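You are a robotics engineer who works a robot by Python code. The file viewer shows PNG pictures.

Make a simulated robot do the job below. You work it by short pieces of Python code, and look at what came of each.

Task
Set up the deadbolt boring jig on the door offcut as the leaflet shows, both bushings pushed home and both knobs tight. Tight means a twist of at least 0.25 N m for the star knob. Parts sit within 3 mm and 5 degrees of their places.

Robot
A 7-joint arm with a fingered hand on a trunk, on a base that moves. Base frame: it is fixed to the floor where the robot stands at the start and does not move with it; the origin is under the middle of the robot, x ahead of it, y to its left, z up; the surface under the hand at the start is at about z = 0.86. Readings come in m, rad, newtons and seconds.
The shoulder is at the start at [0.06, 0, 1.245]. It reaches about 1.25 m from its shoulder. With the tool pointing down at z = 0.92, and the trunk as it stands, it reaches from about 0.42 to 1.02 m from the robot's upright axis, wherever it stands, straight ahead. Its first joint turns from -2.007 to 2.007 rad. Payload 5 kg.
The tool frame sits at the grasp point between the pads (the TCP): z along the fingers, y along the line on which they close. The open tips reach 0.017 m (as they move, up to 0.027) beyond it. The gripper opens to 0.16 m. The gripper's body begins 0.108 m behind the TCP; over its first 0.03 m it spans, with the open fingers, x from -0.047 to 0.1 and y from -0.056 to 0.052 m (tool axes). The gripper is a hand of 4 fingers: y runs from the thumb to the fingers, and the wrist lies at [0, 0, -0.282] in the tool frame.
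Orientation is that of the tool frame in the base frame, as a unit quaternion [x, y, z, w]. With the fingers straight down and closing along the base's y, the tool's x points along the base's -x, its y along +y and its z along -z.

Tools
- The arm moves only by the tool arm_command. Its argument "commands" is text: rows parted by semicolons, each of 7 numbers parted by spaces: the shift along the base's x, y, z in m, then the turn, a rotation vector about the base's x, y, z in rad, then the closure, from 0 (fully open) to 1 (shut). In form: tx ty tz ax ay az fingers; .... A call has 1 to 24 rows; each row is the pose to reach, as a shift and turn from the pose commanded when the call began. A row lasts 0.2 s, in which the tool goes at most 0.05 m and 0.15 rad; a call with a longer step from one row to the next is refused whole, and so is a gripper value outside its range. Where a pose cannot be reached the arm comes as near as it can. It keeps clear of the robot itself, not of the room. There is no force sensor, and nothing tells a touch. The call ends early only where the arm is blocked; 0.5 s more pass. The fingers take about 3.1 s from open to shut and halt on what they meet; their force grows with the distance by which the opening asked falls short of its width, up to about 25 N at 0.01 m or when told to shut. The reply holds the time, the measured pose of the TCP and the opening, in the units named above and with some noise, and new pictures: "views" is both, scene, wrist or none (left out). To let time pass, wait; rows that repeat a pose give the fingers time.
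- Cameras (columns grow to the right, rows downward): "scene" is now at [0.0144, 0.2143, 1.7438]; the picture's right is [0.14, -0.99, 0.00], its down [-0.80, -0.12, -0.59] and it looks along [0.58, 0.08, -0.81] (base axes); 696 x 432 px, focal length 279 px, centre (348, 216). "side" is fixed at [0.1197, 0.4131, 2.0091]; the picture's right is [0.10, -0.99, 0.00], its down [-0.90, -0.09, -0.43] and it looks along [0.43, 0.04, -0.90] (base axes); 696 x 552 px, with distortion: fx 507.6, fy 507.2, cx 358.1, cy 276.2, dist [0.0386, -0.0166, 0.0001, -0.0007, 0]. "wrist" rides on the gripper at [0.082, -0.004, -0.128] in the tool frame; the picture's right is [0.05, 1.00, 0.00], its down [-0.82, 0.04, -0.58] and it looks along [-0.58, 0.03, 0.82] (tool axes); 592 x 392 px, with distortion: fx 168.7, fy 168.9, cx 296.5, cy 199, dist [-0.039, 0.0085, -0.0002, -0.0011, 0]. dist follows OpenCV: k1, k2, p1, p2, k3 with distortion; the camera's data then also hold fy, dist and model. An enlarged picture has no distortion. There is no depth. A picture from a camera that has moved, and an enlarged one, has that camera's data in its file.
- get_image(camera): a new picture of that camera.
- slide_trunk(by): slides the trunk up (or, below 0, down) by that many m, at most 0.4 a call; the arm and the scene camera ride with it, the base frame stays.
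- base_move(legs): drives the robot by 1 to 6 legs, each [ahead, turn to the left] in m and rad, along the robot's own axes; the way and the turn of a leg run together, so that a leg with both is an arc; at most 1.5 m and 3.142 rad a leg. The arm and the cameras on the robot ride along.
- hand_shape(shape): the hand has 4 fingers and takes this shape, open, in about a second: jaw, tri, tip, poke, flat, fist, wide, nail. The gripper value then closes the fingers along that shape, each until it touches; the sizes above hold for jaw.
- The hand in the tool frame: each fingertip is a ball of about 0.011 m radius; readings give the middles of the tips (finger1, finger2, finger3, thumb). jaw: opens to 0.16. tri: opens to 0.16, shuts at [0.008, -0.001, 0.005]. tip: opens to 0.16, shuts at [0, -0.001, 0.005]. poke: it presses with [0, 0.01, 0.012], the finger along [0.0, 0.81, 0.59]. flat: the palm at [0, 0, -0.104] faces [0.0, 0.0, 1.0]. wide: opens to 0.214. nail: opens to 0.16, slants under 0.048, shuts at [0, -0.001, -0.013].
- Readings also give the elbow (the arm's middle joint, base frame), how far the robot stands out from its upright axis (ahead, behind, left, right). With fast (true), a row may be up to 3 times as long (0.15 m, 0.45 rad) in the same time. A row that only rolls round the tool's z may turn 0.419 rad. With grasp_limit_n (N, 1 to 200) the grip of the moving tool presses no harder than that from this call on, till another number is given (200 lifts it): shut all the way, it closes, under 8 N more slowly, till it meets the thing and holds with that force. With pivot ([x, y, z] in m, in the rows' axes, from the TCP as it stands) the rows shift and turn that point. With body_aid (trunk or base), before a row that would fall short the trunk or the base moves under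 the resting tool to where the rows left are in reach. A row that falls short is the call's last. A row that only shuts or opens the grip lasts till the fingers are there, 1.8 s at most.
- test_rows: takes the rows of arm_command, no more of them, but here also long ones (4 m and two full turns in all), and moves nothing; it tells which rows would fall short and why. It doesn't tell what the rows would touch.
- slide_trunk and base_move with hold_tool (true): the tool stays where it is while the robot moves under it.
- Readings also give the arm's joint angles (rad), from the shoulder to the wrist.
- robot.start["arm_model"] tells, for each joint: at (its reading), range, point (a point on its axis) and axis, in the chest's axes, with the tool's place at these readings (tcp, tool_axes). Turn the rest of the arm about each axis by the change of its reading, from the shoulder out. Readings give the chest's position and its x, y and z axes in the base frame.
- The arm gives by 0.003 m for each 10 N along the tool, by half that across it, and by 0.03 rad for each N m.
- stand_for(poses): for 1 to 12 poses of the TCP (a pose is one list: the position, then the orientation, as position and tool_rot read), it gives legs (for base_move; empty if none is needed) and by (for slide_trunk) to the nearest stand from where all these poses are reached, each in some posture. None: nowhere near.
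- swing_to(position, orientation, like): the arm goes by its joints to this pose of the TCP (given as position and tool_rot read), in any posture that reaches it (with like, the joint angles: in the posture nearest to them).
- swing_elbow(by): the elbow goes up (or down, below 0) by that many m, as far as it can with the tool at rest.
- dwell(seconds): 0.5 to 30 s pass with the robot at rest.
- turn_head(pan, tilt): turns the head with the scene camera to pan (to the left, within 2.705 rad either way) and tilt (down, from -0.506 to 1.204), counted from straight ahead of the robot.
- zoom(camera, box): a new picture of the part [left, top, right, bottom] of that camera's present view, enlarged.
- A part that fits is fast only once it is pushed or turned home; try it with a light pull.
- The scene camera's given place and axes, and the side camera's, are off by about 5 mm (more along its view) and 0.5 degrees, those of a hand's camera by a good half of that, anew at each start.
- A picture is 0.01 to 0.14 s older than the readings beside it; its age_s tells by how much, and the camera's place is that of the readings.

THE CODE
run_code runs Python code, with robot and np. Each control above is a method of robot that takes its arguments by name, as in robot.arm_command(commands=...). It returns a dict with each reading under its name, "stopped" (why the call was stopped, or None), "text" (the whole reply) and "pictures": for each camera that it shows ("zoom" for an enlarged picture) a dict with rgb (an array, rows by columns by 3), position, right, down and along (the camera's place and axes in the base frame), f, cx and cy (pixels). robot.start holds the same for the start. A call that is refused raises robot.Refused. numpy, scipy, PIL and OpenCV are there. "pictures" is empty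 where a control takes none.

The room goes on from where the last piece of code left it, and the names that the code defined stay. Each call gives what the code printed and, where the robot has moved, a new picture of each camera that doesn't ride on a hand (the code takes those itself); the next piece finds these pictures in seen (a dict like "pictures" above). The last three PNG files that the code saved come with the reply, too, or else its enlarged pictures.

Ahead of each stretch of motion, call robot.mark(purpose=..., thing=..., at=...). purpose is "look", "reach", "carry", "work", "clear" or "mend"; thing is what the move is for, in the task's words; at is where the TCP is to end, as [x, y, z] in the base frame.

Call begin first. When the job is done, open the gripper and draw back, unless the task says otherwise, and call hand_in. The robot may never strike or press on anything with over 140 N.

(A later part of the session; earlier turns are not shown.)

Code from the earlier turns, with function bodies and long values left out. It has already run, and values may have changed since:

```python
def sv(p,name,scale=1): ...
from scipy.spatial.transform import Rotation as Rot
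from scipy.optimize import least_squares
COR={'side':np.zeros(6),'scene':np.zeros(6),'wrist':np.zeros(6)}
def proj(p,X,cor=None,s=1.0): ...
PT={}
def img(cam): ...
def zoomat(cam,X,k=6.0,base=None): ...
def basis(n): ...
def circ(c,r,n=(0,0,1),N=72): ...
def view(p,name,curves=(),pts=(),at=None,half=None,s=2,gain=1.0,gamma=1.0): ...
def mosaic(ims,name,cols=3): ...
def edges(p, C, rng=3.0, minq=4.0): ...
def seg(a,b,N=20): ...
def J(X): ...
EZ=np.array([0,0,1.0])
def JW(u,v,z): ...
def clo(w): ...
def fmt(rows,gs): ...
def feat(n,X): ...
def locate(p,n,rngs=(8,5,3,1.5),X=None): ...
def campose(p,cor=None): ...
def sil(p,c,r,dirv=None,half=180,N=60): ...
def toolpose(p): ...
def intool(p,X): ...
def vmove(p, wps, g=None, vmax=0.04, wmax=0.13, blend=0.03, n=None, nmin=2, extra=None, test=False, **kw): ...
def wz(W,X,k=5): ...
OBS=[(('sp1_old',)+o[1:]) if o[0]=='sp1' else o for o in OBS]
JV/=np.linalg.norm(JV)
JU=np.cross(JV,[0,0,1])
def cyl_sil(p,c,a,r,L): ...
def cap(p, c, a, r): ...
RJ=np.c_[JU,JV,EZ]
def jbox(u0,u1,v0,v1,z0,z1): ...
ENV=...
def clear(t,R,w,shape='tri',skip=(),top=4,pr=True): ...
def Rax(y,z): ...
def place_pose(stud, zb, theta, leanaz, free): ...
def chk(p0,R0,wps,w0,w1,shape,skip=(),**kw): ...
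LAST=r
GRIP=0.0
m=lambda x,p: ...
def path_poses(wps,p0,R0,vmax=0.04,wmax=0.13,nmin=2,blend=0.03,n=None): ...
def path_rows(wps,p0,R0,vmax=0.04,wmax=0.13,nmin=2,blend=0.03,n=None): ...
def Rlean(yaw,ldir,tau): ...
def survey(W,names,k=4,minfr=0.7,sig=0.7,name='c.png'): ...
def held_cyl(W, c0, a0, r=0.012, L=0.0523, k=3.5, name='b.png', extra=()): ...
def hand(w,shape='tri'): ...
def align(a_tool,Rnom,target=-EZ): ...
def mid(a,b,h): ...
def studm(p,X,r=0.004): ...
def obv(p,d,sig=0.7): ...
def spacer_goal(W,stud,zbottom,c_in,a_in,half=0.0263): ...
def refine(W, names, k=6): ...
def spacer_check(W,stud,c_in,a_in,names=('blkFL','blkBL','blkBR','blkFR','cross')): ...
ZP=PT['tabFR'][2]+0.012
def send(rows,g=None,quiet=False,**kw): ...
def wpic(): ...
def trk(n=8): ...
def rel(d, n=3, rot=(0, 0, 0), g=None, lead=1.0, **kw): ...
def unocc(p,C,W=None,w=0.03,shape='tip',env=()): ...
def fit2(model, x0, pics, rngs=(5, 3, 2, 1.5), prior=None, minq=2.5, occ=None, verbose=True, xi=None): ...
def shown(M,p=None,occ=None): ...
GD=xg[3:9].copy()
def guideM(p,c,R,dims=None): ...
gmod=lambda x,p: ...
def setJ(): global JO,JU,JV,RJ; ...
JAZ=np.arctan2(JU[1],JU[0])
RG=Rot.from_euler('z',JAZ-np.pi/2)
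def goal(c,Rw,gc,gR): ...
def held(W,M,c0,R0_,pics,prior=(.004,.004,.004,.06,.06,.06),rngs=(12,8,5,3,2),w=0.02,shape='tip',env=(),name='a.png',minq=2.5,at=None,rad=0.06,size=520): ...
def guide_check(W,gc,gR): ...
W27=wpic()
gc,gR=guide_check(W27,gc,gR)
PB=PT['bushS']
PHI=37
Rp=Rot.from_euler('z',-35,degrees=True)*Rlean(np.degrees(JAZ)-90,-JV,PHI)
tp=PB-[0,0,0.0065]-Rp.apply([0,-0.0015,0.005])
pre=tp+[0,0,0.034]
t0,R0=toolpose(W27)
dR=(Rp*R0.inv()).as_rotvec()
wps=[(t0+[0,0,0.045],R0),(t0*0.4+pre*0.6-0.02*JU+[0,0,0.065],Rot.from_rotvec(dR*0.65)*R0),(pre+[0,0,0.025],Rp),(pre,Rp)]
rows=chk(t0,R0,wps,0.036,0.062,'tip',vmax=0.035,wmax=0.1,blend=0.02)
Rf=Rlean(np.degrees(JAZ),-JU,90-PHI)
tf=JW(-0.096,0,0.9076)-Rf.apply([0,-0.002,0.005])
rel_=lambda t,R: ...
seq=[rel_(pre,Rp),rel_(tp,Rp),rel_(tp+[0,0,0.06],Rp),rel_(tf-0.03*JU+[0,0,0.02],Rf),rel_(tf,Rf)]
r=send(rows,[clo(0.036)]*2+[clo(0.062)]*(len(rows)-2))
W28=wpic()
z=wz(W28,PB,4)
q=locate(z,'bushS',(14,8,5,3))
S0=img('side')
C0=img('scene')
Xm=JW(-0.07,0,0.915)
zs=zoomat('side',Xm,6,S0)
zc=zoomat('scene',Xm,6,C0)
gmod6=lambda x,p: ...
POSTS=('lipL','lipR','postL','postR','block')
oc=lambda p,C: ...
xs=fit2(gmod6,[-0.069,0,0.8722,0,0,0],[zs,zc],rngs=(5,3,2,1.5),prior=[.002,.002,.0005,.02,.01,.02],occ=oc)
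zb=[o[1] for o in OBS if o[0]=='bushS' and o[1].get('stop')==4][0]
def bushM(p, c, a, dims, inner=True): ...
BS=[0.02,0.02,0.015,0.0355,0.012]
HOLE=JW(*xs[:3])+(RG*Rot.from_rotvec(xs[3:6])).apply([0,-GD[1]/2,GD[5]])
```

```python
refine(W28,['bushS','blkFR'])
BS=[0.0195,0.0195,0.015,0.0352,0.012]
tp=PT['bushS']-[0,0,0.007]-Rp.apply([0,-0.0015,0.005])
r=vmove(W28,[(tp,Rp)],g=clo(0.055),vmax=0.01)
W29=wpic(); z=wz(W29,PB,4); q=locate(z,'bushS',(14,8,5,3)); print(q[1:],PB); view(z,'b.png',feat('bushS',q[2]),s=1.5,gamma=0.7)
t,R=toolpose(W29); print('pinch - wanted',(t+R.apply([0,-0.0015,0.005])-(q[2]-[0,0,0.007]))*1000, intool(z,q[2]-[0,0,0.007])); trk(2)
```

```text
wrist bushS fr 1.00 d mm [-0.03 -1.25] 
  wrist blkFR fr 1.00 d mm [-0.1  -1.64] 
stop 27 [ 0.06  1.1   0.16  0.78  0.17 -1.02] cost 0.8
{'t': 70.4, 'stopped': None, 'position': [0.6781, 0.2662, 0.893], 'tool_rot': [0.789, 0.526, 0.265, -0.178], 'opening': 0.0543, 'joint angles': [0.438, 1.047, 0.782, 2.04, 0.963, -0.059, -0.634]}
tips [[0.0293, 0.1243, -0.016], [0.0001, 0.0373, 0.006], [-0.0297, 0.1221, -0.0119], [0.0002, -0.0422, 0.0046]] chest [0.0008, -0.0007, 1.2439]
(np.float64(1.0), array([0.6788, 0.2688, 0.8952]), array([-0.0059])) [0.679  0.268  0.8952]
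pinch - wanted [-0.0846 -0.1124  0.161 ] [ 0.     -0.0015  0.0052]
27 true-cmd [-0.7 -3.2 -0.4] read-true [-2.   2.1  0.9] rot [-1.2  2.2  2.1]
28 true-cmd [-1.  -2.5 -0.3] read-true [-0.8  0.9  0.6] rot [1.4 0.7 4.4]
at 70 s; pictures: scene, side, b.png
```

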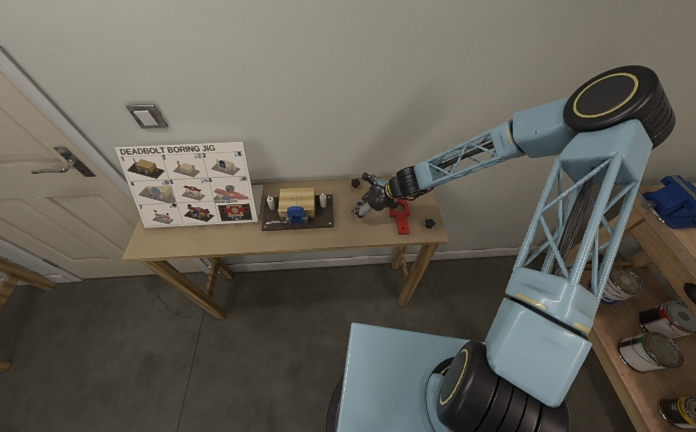

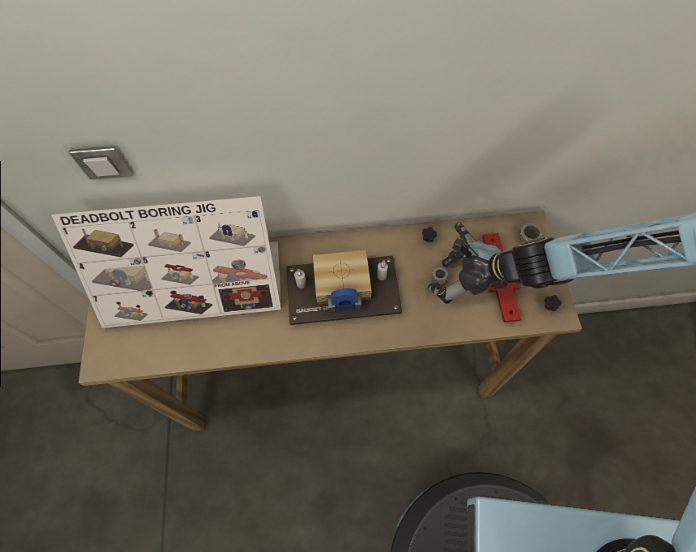

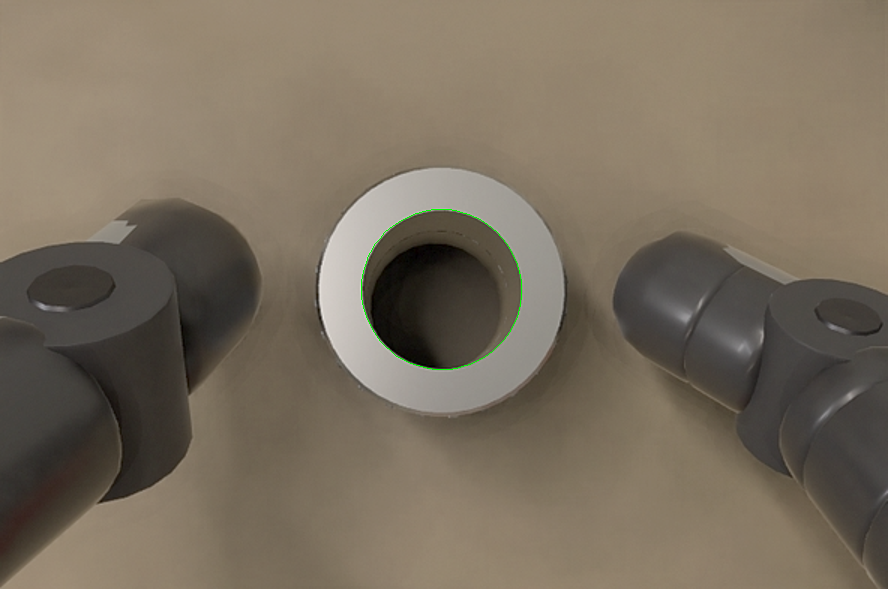

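```python
r=send([np.zeros(6)],clo(0.028),grasp_limit_n=20)
robot.mark(purpose='carry',thing='small bushing',at=tf.tolist())
r=rel([0,0,0.035],3)
del ENV['bushS']
def boreM(p,c,R,dims=None):
    rh,hh,rs,L,rb=dims or BS; a=R.apply([0,0,1]); o,_=campose(p); out=[]
    C1=circ(c,rb,a,90); C2=circ(c+a*L,rb,a,90); front=(o-c)@a<0
    # far rim is seen only through the near rim
    D=C2-o; s=((c-o)@a)/(D@a); thr=np.linalg.norm(o+D*s[:,None]-c,axis=1)<rb-0.0003
    out=[(C1,np.full(len(C1),front)),(C2,thr&front)]
    if abs((o-c)@a)/np.linalg.norm(o-c)<0.93:
        out+=[(C,np.ones(len(C),bool)) for C in cyl_sil(p,c+a*(hh/2+0.0005),a,rh,hh-0.002)+[cap(p,c+a*hh,a,rh)]]
    return out
def Raxis(a): e1,e2=basis(a); return Rot.from_matrix(np.c_[e1,e2,np.array(a)/np.linalg.norm(a)])
bc_=intool(W29,q[2]); bR=Raxis(toolpose(W29)[1].inv().apply(-EZ))
W30=wpic(); t,R=toolpose(W30); z=wz(W30,t+R.apply(bc_),5)
bc_,bR,c,Rw=held(W30,boreM,bc_,bR,[z],rngs=(20,12,8,5,3,2),w=0.04,rad=0.035,size=800); print(bc_,bR.apply([0,0,1]),Rw.apply([0,0,1]))
```

```text
{'t': 72.0, 'stopped': None, 'position': [0.6782, 0.2663, 0.8926], 'tool_rot': [0.789, 0.526, 0.265, -0.178], 'opening': 0.0342, 'joint angles': [0.438, 1.047, 0.782, 2.04, 0.963, -0.059, -0.634]}
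tips [[0.0297, 0.1109, -0.0037], [0.0008, 0.0256, 0.0069], [-0.0301, 0.1085, -0.0016], [-0.0001, -0.0282, 0.0032]] chest [0.0009, -0.0007, 1.2439]
{'t': 73.0, 'stopped': None, 'position': [0.6763, 0.2652, 0.9279], 'tool_rot': [0.789, 0.525, 0.265, -0.178], 'opening': 0.0338, 'joint angles': [0.41, 0.944, 0.747, 2.061, 0.995, 0.009, -0.595]}
tips [[0.0294, 0.0979, 0.0043], [0.0008, 0.0256, 0.0069], [-0.0304, 0.097, 0.0036], [0.0003, -0.0279, 0.0038]] chest [0.0008, -0.0006, 1.2439]
fit [ 0.0002 -0.0008 -0.0003  0.007   0.0081 -0.    ] n [146] med 0.06
[ 0.0035 -0.001  -0.0006] [-0.6015 -0.0105  0.7988] [-0.0092  0.0066 -0.9999]
at 73 s; pictures: scene, side, a.png
```

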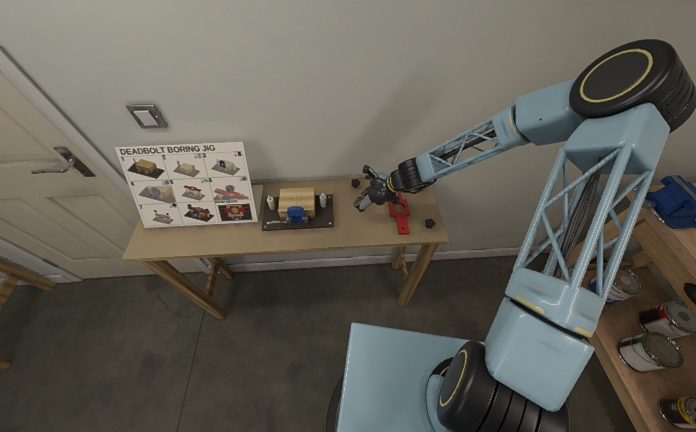

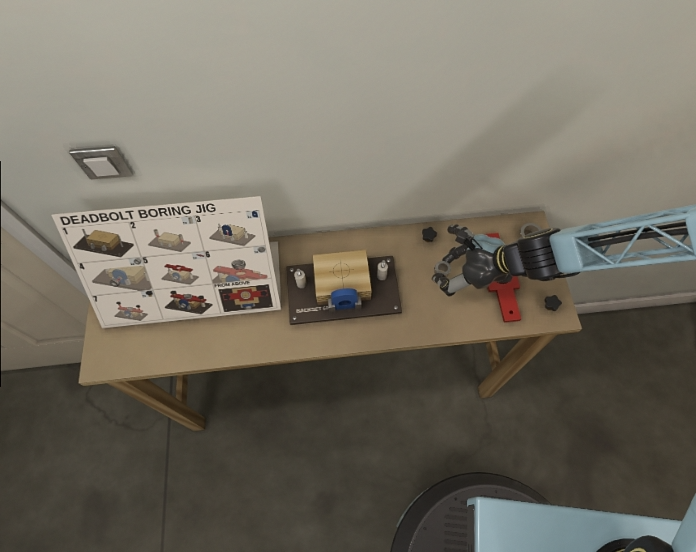

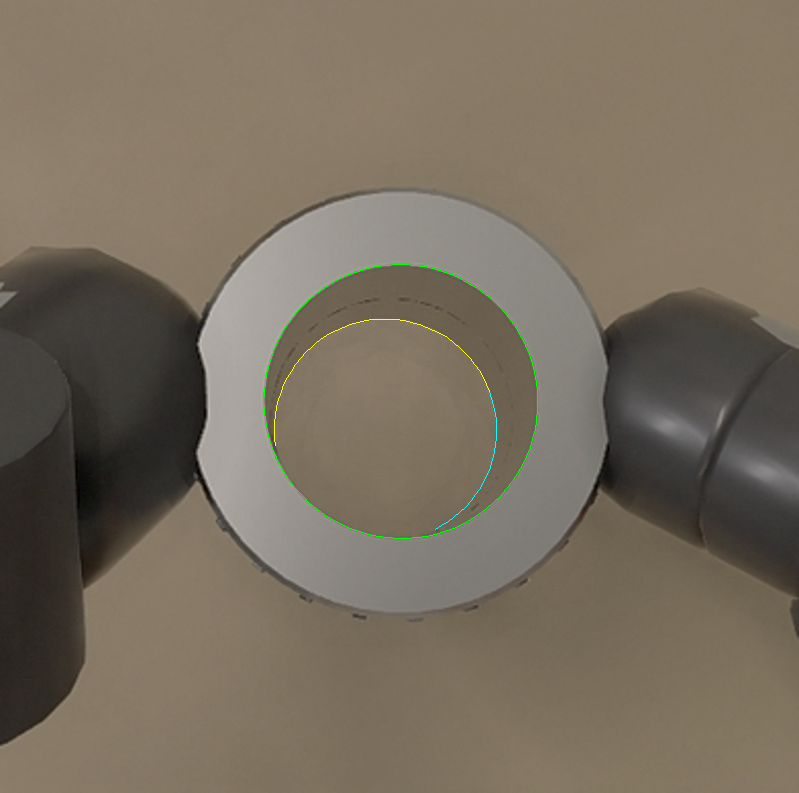

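```python
def bush_goal(gap,Rnom,dv=0,dz=0):
    Rq=align(bR.apply([0,0,1]),Rnom,JU); return HOLE-JU*(BS[3]+gap)+dv*JV+dz*EZ-Rq.apply(bc_),Rq
tq,Rq=bush_goal(0.012,Rf,dz=0.001); t0,R0=toolpose(W30); dR=(Rq*R0.inv()).as_rotvec(); print(np.degrees(np.linalg.norm(dR)))
Ri=lambda a:Rot.from_rotvec(dR*a)*R0
wps=[(JW(-0.07,-0.23,0.965),Ri(0.25)),(JW(-0.15,-0.14,0.965),Ri(0.62)),(JW(-0.16,-0.03,0.93),Ri(0.95)),(tq-0.02*JU,Rq),(tq,Rq)]
rows=chk(t0,R0,wps,0.04,0.04,'tip',vmax=0.035,wmax=0.125,blend=0.025)
print(robot.test_rows(commands=fmt(rows[:24],[GRIP]*24))['text'])
```

```text
142.28329868294708
23 rows; least clearance [(11.8, 'table', 'f1', 22), (13.0, 'table', 'f1', 21), (22.1, 'table', 'f1', 20)]
every row is in reach
fingertips at the last pose, as now bent (base frame): [[0.493, 0.576, 0.886], [0.528, 0.51, 0.909], [0.528, 0.583, 0.935], [0.539, 0.457, 0.91]]
at 73 s; pictures: scene, side
```

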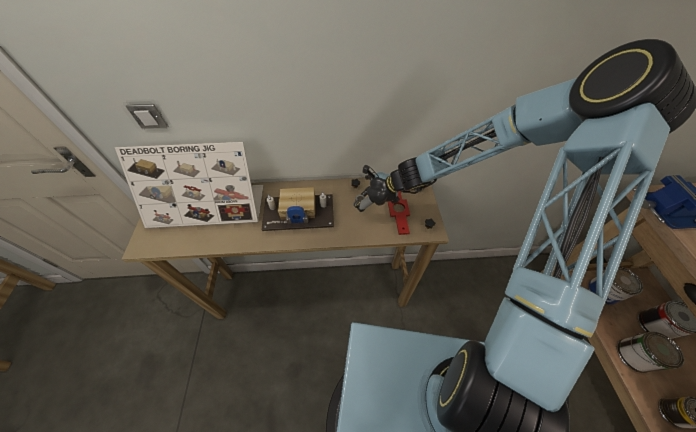

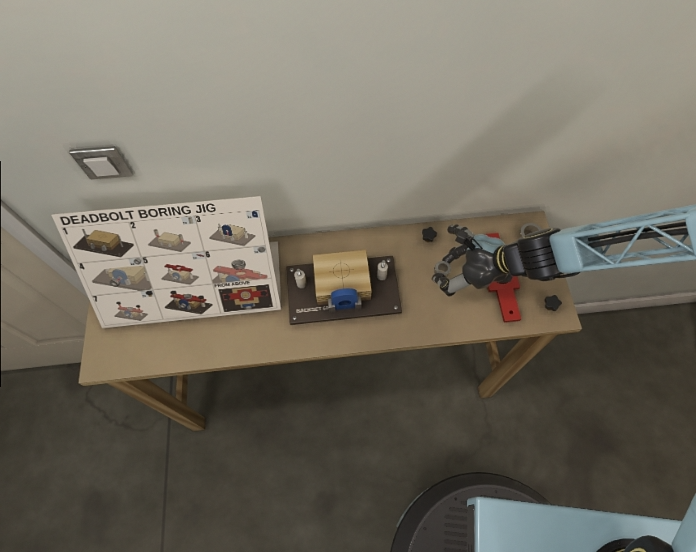

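```python
r=send(rows); print(r['elbow'])
W31=wpic(); sv(W31,'b.png',2); print(toolpose(W31)[0]-tq); trk(2)
t,R=toolpose(W31); z=wz(W31,t+R.apply(bc_),3)
bc_,bR,c,Rw=held(W31,boreM,bc_,bR,[z],rngs=(12,8,5,3,2),w=0.04,name=None); print(bc_,bR.apply([0,0,1]),J(c),Rw.apply([0,0,1])@RJ)
view(z,'a.png',shown(boreM(z,c,Rw))+shown(gmod6(xs,z)),s=2.2,gamma=0.6)
```

```text
{'t': 78.2, 'stopped': None, 'position': [0.5328, 0.4834, 0.9123], 'tool_rot': [-0.099, 0.888, 0.055, 0.445], 'opening': 0.0338, 'joint angles': [-0.864, 0.883, 0.201, 2.168, 0.88, -0.974, -1.778]}
tips [[0.0299, 0.0941, 0.0039], [0.0008, 0.0256, 0.0069], [-0.0304, 0.097, 0.0036], [0.0003, -0.0279, 0.0038]] chest [-0.0002, -0.0007, 1.2455]
[0.3218, 0.3183, 1.5293]
[0.0042 0.0026 0.0016]
29 true-cmd [-2.5 -4.  -0.9] read-true [-1.1  1.3  1.2] rot [1.  1.7 4. ]
30 true-cmd [ 1.7 -1.4  0.7] read-true [-0.5 -0.4  0.1] rot [ 4.2 -3.2 -0.7]
fit [ 0.0007  0.0001 -0.0002 -0.004   0.0362 -0.0033] n [164] med 0.1
[ 0.0032 -0.0011  0.0001] [-0.5722 -0.014   0.82  ] [-0.1187  0.0019  0.9095] [ 0.9995 -0.0019 -0.0319]
at 78 s; pictures: scene, side, b.png, a.png
```

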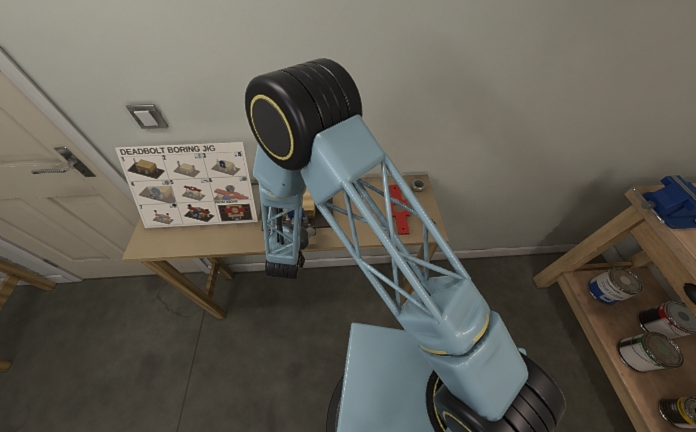

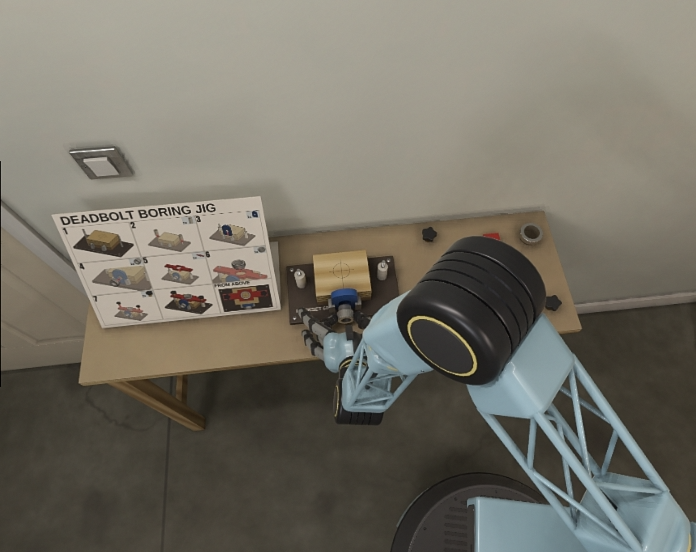

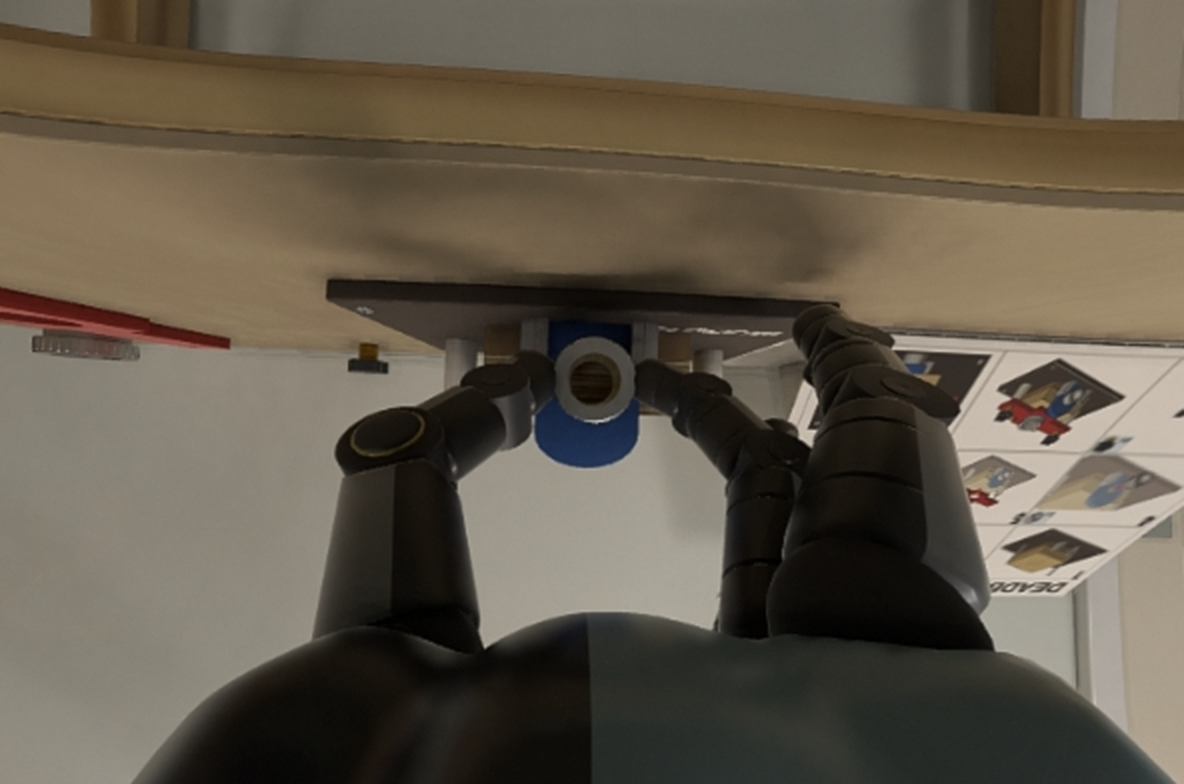

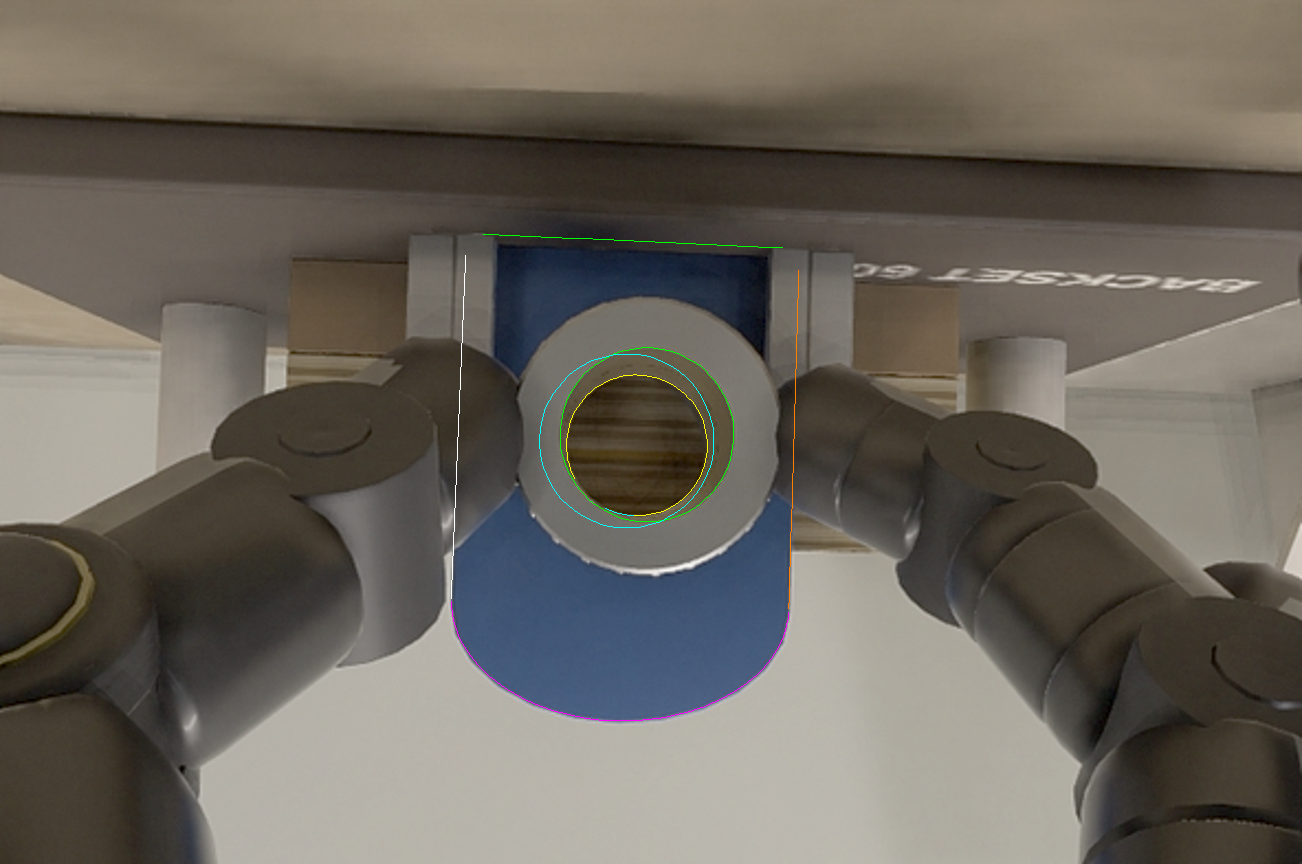

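```python
def front_refine(W,z):
    def statics(p):
        M=[(C,mk) for i,(C,mk) in enumerate(gmod6(xs,p)) if np.ptp(C[:,2])>0.012 and len(C)!=73]
        for v in(-0.0645,0.0648): M.append((seg(JW(-0.0595,v,0.875),JW(-0.0595,v,0.923),30),np.ones(30,bool)))
        for v in(-0.0382,0.0381,-0.024,0.024): M.append((seg(JW(-0.0826,v,0.875),JW(-0.0826,v,0.903),20),np.ones(20,bool)))
        M.append((seg(JW(-0.0595,-0.063,0.925),JW(-0.0595,0.063,0.925),60),np.abs(np.linspace(-.063,.063,60))>0.034))
        return M
    t,R=toolpose(W); c=t+R.apply(bc_); a=(R*bR).apply([0,0,1]); ENV['_b']=lambda P:np.maximum(np.linalg.norm(np.cross(P-c,a),axis=1)-0.021,abs((P-c)@a-0.01)-0.011)
    M=statics(z); M=[(C,mk&unocc(z,C,W,0.036,'tip',('_b',))&(unocc(z,C,None,env=('lipL','lipR','postL','postR')) if i<len(M)-7 else True)) for i,(C,mk) in enumerate(M)]; del ENV['_b']
    d=np.zeros(6)
    for rg in(8,5,3,2):
        COR[W['stop']]=d; E=[edges(z,C,rg,2.5) for C,mk in M]
        def f(d):
            cor=dict(COR); cor[W['stop']]=d
            return np.concatenate([((proj(z,C,cor)-q)*n).sum(1)[ok&mk] for (C,mk),(q,n,ok) in zip(M,E)]+[d/np.array([.001]*3+[.002]*3)*2])
        s=least_squares(f,d,x_scale=0.001,loss='cauchy',f_scale=0.6); d=s.x
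    COR[W['stop']]=d; print('stop',np.round(d*1000,2),len(s.fun),np.median(abs(s.fun)).round(2)); return M
def bush_check(W):
    global bc_,bR
    t,R=toolpose(W); z=wz(W,t+R.apply(bc_),3.5)
    bc_,bR,c,Rw=held(W,boreM,bc_,bR,[z],rngs=(12,8,5,3,2),w=0.04,name=None)
    M=front_refine(W,z); t,R=toolpose(W); c=t+R.apply(bc_); Rw=R*bR; a=Rw.apply([0,0,1])
    print('face',J(c),'axis',a@RJ,'tip - hole mm',((c+a*BS[3]-HOLE)@RJ)*1000)
    zs=zoomat('side',c+a*0.02,6)
    mosaic([view(z,None,shown(boreM(z,c,Rw))+shown(M),at=c,half=(230,170),s=1.8,gamma=0.6),view(zs,None,shown(bushM(zs,c,a,BS))+shown(gmod6(xs,zs),zs,oc),at=c+a*0.025,half=102,s=3,gamma=0.6)],'a.png',2)
    return c,a
c,a=bush_check(W31)
```

```text
fit [-0.0002 -0.0001  0.     -0.0001  0.0008  0.001 ] n [168] med 0.1
stop [ 0.18 -0.08 -0.09 -3.83  0.12  0.62] 156 0.36
face [-0.1187  0.0018  0.9093] axis [ 0.9994 -0.0004 -0.0336] tip - hole mm [-6.683   1.5068  1.0011]
at 78 s; pictures: a.png
```

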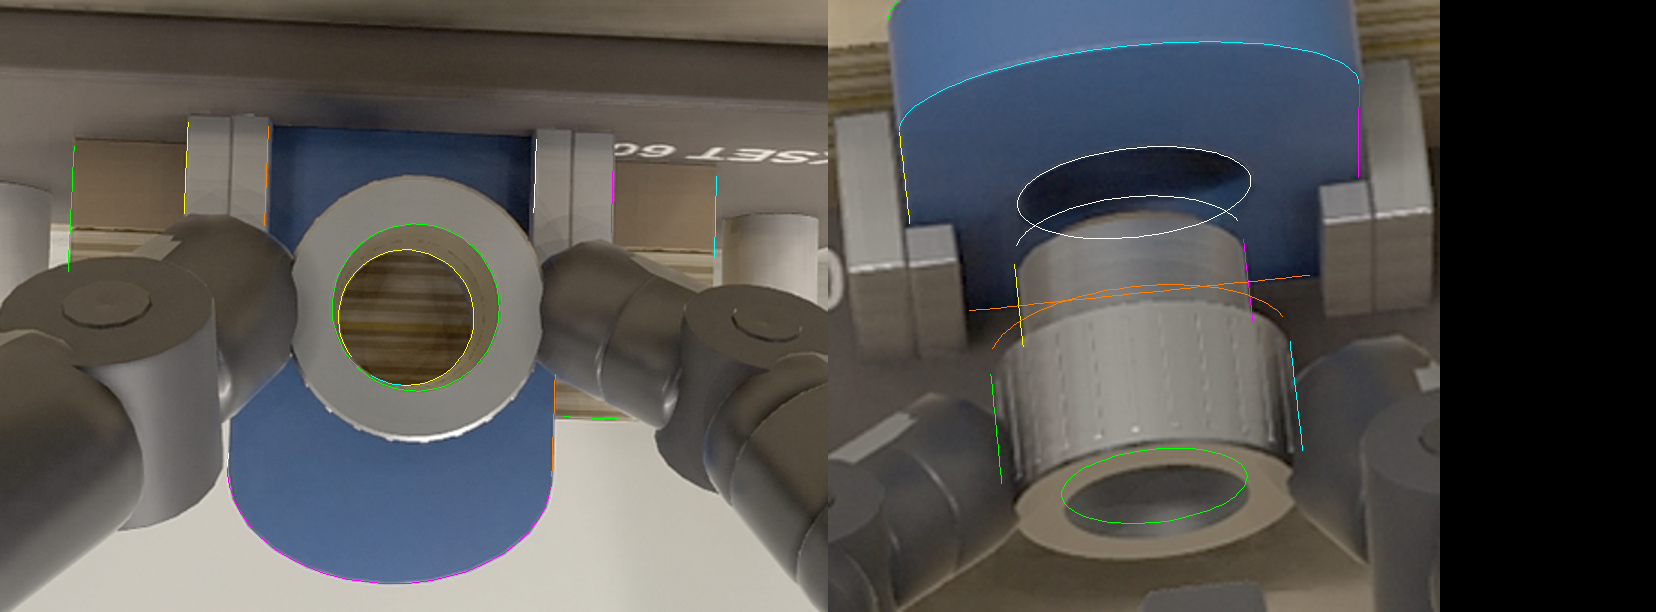

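```python
BS[4]=0.01186
def bush_check(W):
    global bc_,bR
    t,R=toolpose(W); z=wz(W,t+R.apply(bc_),3.5)
    bc_,bR,c,Rw=held(W,boreM,bc_,bR,[z],rngs=(12,8,5,3,2),w=0.04,name=None)
    M=front_refine(W,z); t,R=toolpose(W); c=t+R.apply(bc_); Rw=R*bR; a=Rw.apply([0,0,1])
    zs=zoomat('side',c+a*0.02,6)
    y=fit2(lambda x,p:[(circ(c+x[0]*JU+x[1]*JV,0.0119,a),np.ones(73,bool))],[0,0],[zs],rngs=(7,5,3,2),prior=[.004,.002]); c=c+y[0]*JU
    print('face',J(c),'axis',a@RJ,'tip - hole mm',((c+a*BS[3]-HOLE)@RJ)*1000,'side dv',y[1]*1000)
    mosaic([view(z,None,shown(boreM(z,c,Rw))+shown(M),at=c,half=(160,140),s=1.8,gamma=0.6),view(zs,None,shown(bushM(zs,c,a,BS))+shown(gmod6(xs,zs),zs,oc),at=c+a*0.025,half=84,s=3,gamma=0.6)],'a.png',2)
    return c,a
c,a=bush_check(W31)
def bush_move(W,c,a,gap,dv=0.0,dz=0.0,gain=1.0,n=3,**kw):
    t,R=toolpose(W); Rq=align(R.inv().apply(a),R,JU); tip=c+a*BS[3]; e=(HOLE+dv*JV+dz*EZ-tip)@RJ
    tipn=tip+RJ@np.array([e[0]-gap,gain*e[1],gain*e[2]]); tq=tipn-Rq.apply(R.inv().apply(tip-t))
    return vmove(W,[(tq,Rq)],n=n,**kw)
r=bush_move(W31,c,a,0.002,gain=0.8)
W32=wpic(); c,a=bush_check(W32); trk(2)
```

```text
fit [-0.0018 -0.0005  0.0002 -0.0002  0.0008  0.0007] n [174] med 0.1
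stop [ 0.16 -0.09 -0.1  -3.76  0.13  0.62] 155 0.35
fit [-0.0003  0.    ] n [73] med 0.05
face [-0.1209  0.0017  0.9095] axis [ 0.9994  0.0003 -0.0345] tip - hole mm [-8.8874  1.4403  1.1385] side dv 0.045542524841204766
{'t': 79.1, 'stopped': None, 'position': [0.5371, 0.4833, 0.9098], 'tool_rot': [-0.098, 0.88, 0.054, 0.461], 'opening': 0.0338, 'joint angles': [-0.873, 0.902, 0.19, 2.162, 0.864, -1.012, -1.761]}
tips [[0.0299, 0.0941, 0.0039], [0.0008, 0.0256, 0.0069], [-0.0304, 0.097, 0.0036], [0.0003, -0.0279, 0.0038]] chest [-0.0003, -0.0006, 1.2455]
fit [-0.     -0.      0.     -0.0001  0.0005  0.0007] n [175] med 0.08
stop [ 1.15 -0.42  1.17 -4.74 -0.05 -0.06] 150 0.28
fit [-0.0006 -0.0001] n [73] med 0.03
face [-0.115   0.0003  0.908 ] axis [ 1.     -0.0007 -0.0011] tip - hole mm [-2.9905  0.0187  0.8949] side dv -0.057988227026526146
30 true-cmd [ 1.8 -1.4  0.4] read-true [-0.7 -0.3  0.4] rot [ 0.5 -3.1 -0.1]
31 true-cmd [ 1.3 -1.8  1.1] read-true [-2.7 -0.4 -0.8] rot [-3.7 -3.4 -1.4]
at 79 s; pictures: scene, side, a.png
```

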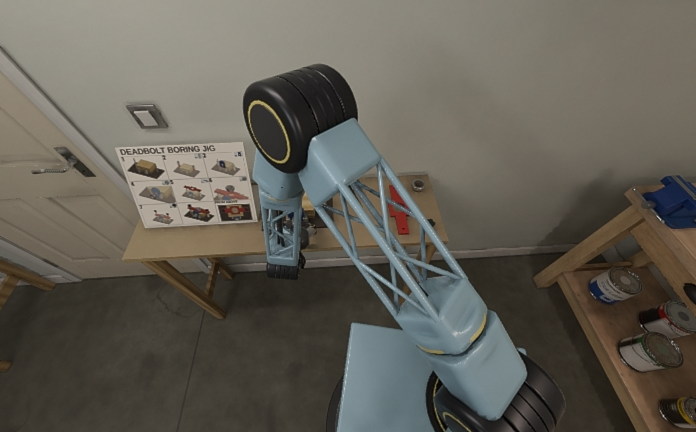

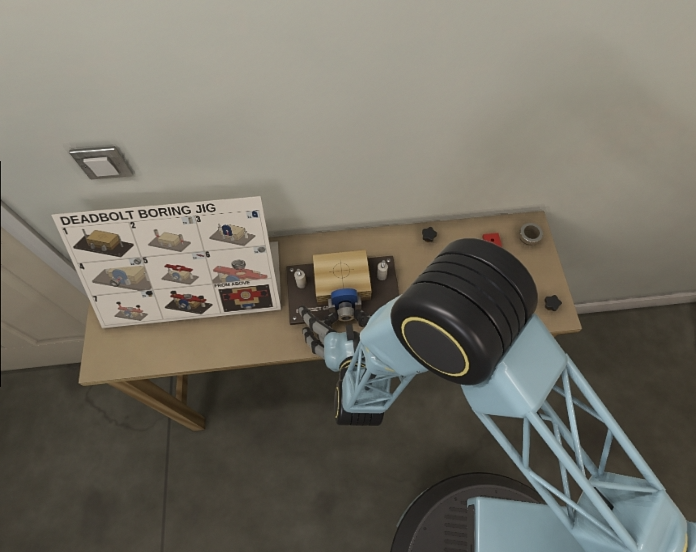

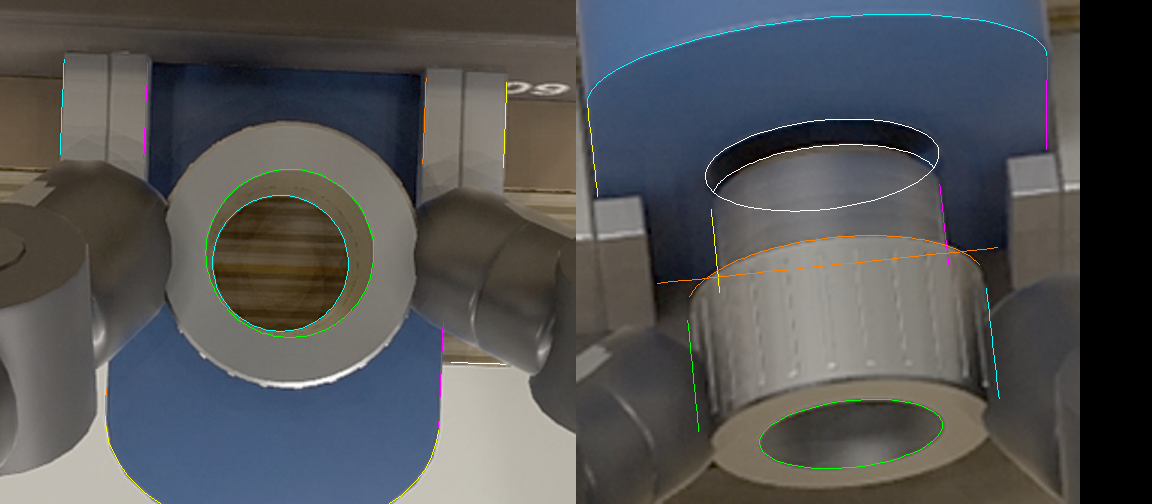

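```python
rows=[np.r_[JU*s+[0,0,-0.0005],0,0,0] for s in(0.001,0.004,0.008,0.011,0.012)]
r=send(rows)
W33=wpic(); c,a=bush_check(W33); trk(2)
```

```text
{'t': 80.3, 'stopped': None, 'position': [0.5473, 0.4872, 0.9084], 'tool_rot': [-0.098, 0.88, 0.054, 0.461], 'opening': 0.0339, 'joint angles': [-0.866, 0.906, 0.183, 2.143, 0.86, -0.998, -1.772]}
tips [[0.0299, 0.0941, 0.0039], [0.0002, 0.0257, 0.0054], [-0.0304, 0.097, 0.0036], [0.0003, -0.0279, 0.0038]] chest [-0.0003, -0.0007, 1.2455]
fit [-0.0001 -0.0001 -0.0001  0.0038 -0.0262 -0.0012] n [157] med 0.07
stop [ 1.09 -0.92  1.19  8.8  -0.15  0.19] 148 0.28
fit [-0.0005  0.0003] n [73] med 0.11
face [-0.1053  0.001   0.9074] axis [ 0.9997 -0.0011  0.025 ] tip - hole mm [6.72   0.7162 1.1956] side dv 0.31935161251083055
31 true-cmd [ 1.3 -1.8  1.1] read-true [-2.7 -0.4 -0.8] rot [-3.7 -3.4 -1.4]
32 true-cmd [-1.1 -1.5  1.1] read-true [-1.8  0.7 -1.7] rot [ 8.3 -0.5 -0.5]
at 80 s; pictures: scene, side, a.png
```

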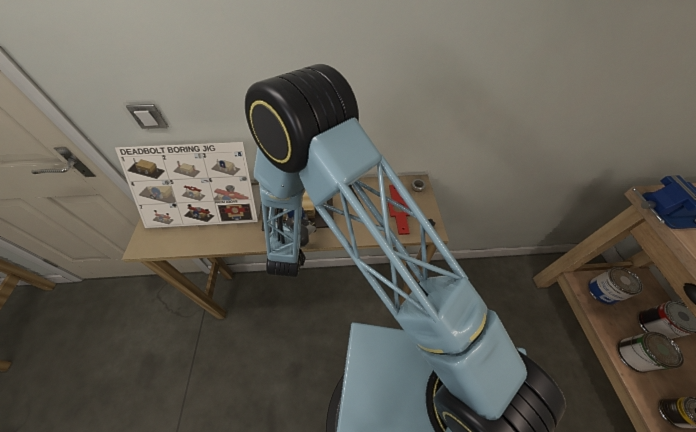

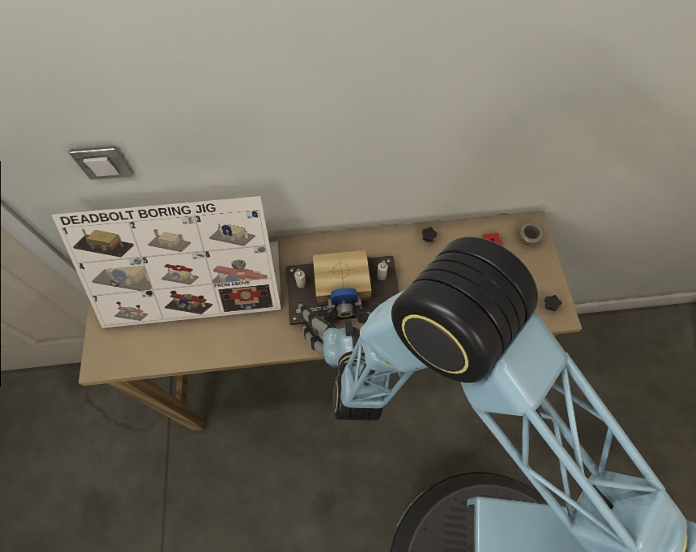

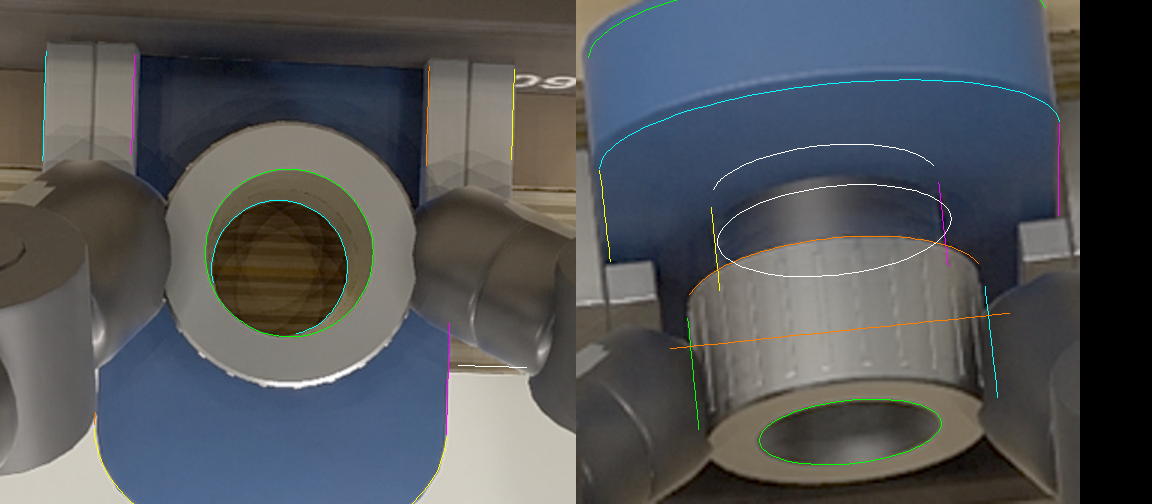

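```python
robot.mark(purpose='work',thing='small bushing',at=(toolpose(W33)[0]+0.005*JU).tolist())
r=rel(JU*0.005-0.0003*JV+[0,0,0.0003],3)
W34=wpic()
def guide_now():
    global xs,HOLE
    Xm=JW(-0.07,0,0.93); zs=zoomat('side',Xm,6)
    ENV['_b']=jbox(-0.12,-0.075,-0.022,0.022,0.886,0.929); o2=lambda p,C:unocc(p,C,None,env=POSTS+('_b',))&(C[:,2]>0.915)
    xs=fit2(lambda x,p:gmod6(np.r_[x[:2],0.8716,x[2:]],p),np.r_[xs[:2],xs[3:]],[zs],rngs=(6,4,3,2),prior=[.001,.001,.01,.01,.01],occ=o2); xs=np.r_[xs[:2],0.8716,xs[2:]]; del ENV['_b']
    HOLE=JW(*xs[:3])+(RG*Rot.from_rotvec(xs[3:6])).apply([0,-GD[1]/2,GD[5]]); print('hole',J(HOLE))
guide_now(); c,a=bush_check(W34); trk(2)
```

```text
{'t': 81.1, 'stopped': None, 'position': [0.5476, 0.4872, 0.9101], 'tool_rot': [-0.097, 0.882, 0.054, 0.458], 'opening': 0.0339, 'joint angles': [-0.866, 0.906, 0.182, 2.138, 0.867, -0.99, -1.775]}
tips [[0.0299, 0.0941, 0.0039], [0.0002, 0.0257, 0.0054], [-0.0304, 0.097, 0.0036], [0.0003, -0.0279, 0.0038]] chest [-0.0004, 0.0001, 1.2453]
fit [-0.0672  0.0007  0.0124  0.     -0.0009] n [126] med 0.12
hole [-0.0754  0.0007  0.9071]
fit [-0.      0.      0.0001 -0.0008  0.004   0.0006] n [156] med 0.07
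stop [ 0.68  0.28  0.19  0.   -0.07  0.37] 161 0.27
fit [-0.0005  0.0001] n [73] med 0.08
face [-0.1044  0.0014  0.9073] axis [ 0.9998 -0.0078  0.0173] tip - hole mm [6.2059 0.4327 0.8365] side dv 0.05734654099012242
32 true-cmd [-1.1 -1.5  1.1] read-true [-1.8  0.7 -1.7] rot [ 8.3 -0.5 -0.5]
33 true-cmd [-5.2 -1.8  0.6] read-true [-2.3  0.2  0.2] rot [-0.8  1.2 -8.1]
at 81 s; pictures: scene, side, a.png
```

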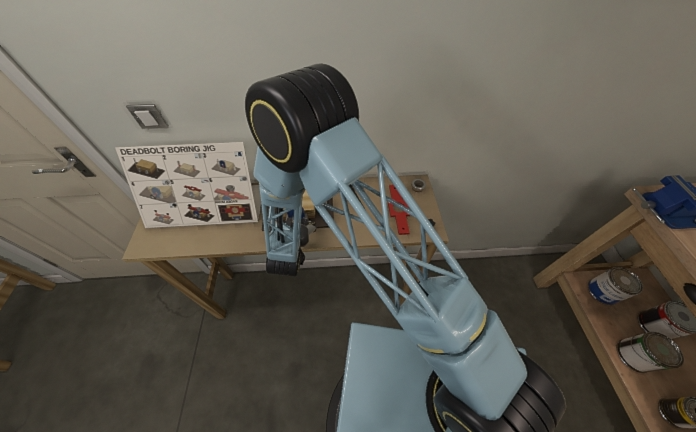

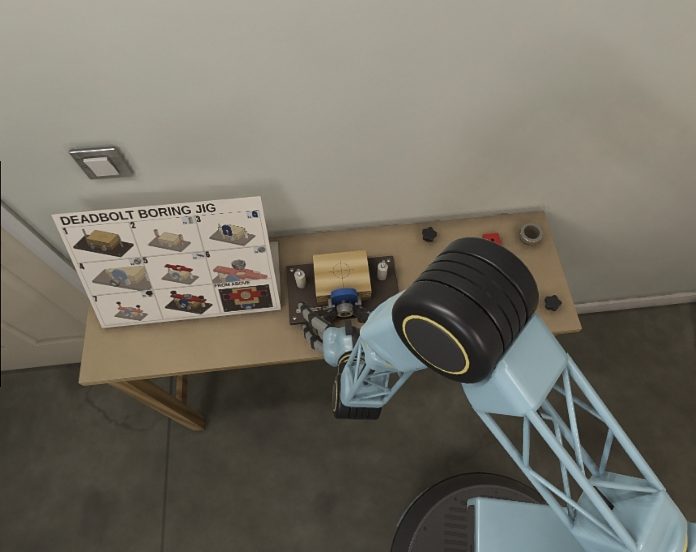

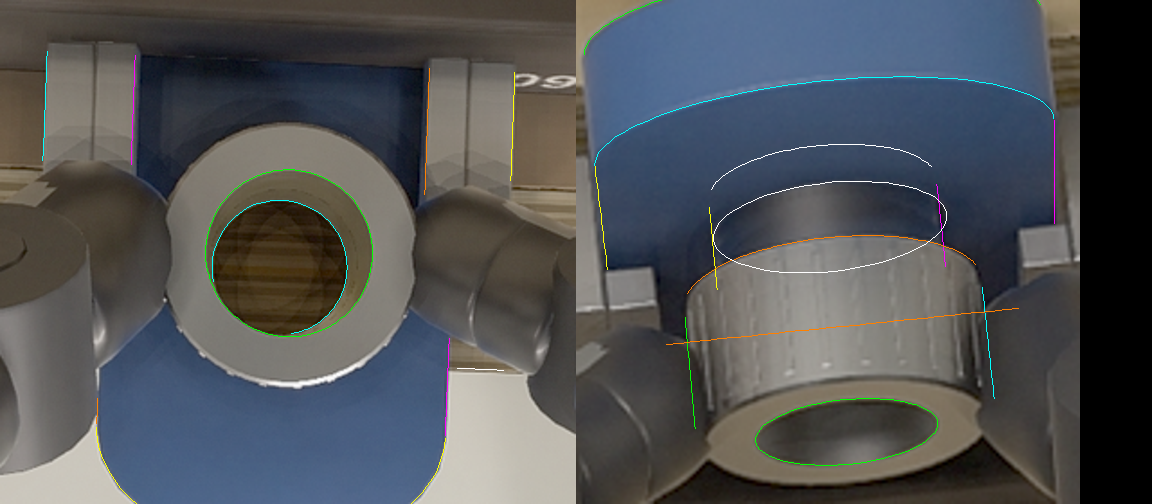

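```python
t,R=toolpose(W34); tips=np.array(LAST['fingertips'])
zs=zoomat('side',JW(-0.09,0,0.905),6); zc=zoomat('scene',JW(-0.09,0,0.905),6)
P=[t+R.apply(tips[1]),t+R.apply(tips[3])]; print(J(P[0]),J(P[1]))
fr=[seg(JW(-0.0826,s*0.024,0.905),JW(-0.0826,s*0.038,0.905)) for s in(1,-1)]
mosaic([view(zs,None,[sil(zs,P[0],0.0112),sil(zs,P[1],0.0125)]+fr,at=JW(-0.09,0,0.905),half=(150,90),s=3.5,gamma=0.55),view(zc,None,[sil(zc,P[0],0.0112),sil(zc,P[1],0.0125)]+fr,at=JW(-0.09,0,0.905),half=(100,60),s=5.2,gamma=0.55)],'a.png',1)
```

```text
[-0.0957  0.0283  0.9067] [-0.0969 -0.0253  0.9074]
at 81 s; pictures: a.png
```

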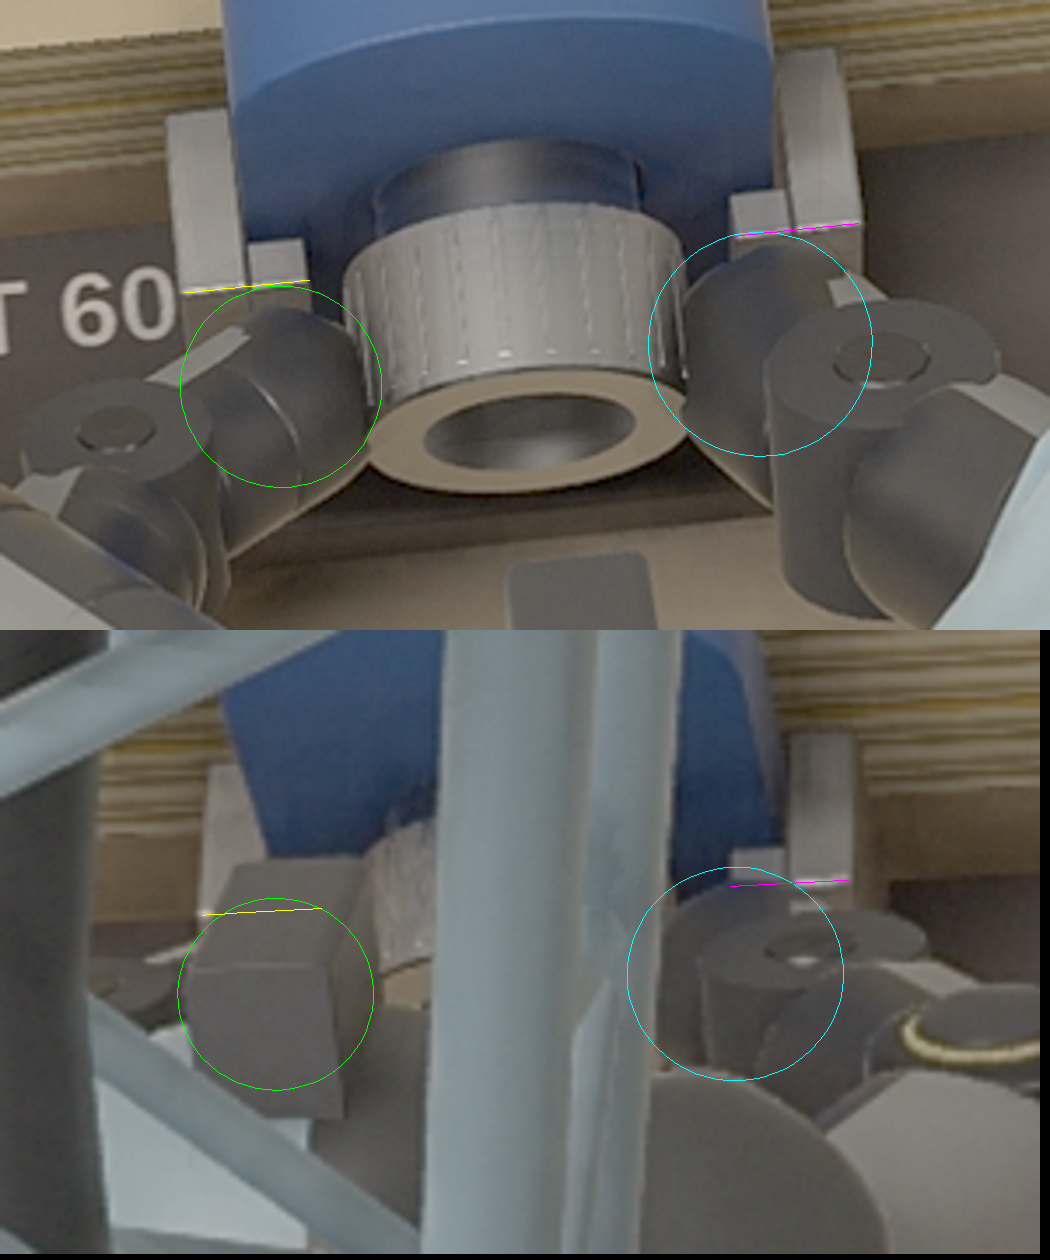

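```python
r=rel(JU*0.004,3)
W35=wpic(); guide_now(); c,a=bush_check(W35); trk(3)
```

```text
{'t': 81.8, 'stopped': None, 'position': [0.548, 0.4871, 0.9101], 'tool_rot': [-0.094, 0.883, 0.052, 0.458], 'opening': 0.0339, 'joint angles': [-0.866, 0.904, 0.183, 2.136, 0.874, -0.986, -1.777]}
tips [[0.0299, 0.0941, 0.0039], [0.0002, 0.0257, 0.0054], [-0.0304, 0.097, 0.0036], [-0.0003, -0.0277, 0.0031]] chest [-0.0005, 0.0001, 1.2453]
fit [-0.0671  0.0007  0.0135 -0.0003 -0.001 ] n [126] med 0.11
hole [-0.0753  0.0007  0.9071]
fit [-0.0001  0.0002  0.0001 -0.0013  0.0069 -0.0041] n [161] med 0.08
stop [1.78 0.12 0.91 0.18 0.02 4.13] 160 0.26
fit [-0.0003  0.0002] n [73] med 0.09
face [-0.1041  0.0012  0.9074] axis [ 0.9999 -0.0117  0.0061] tip - hole mm [6.4154 0.1591 0.5205] side dv 0.2406315060844356
32 true-cmd [-1.1 -1.5  1.1] read-true [-1.8  0.7 -1.7] rot [ 8.3 -0.5 -0.5]
33 true-cmd [-5.2 -1.8  0.6] read-true [-2.3  0.2  0.2] rot [-0.8  1.2 -8.1]
34 true-cmd [-8.9 -2.9  0.6] read-true [-2.2  0.4  0.2] rot [-1.2  5.4 -7.7]
at 82 s; pictures: scene, side, a.png
```

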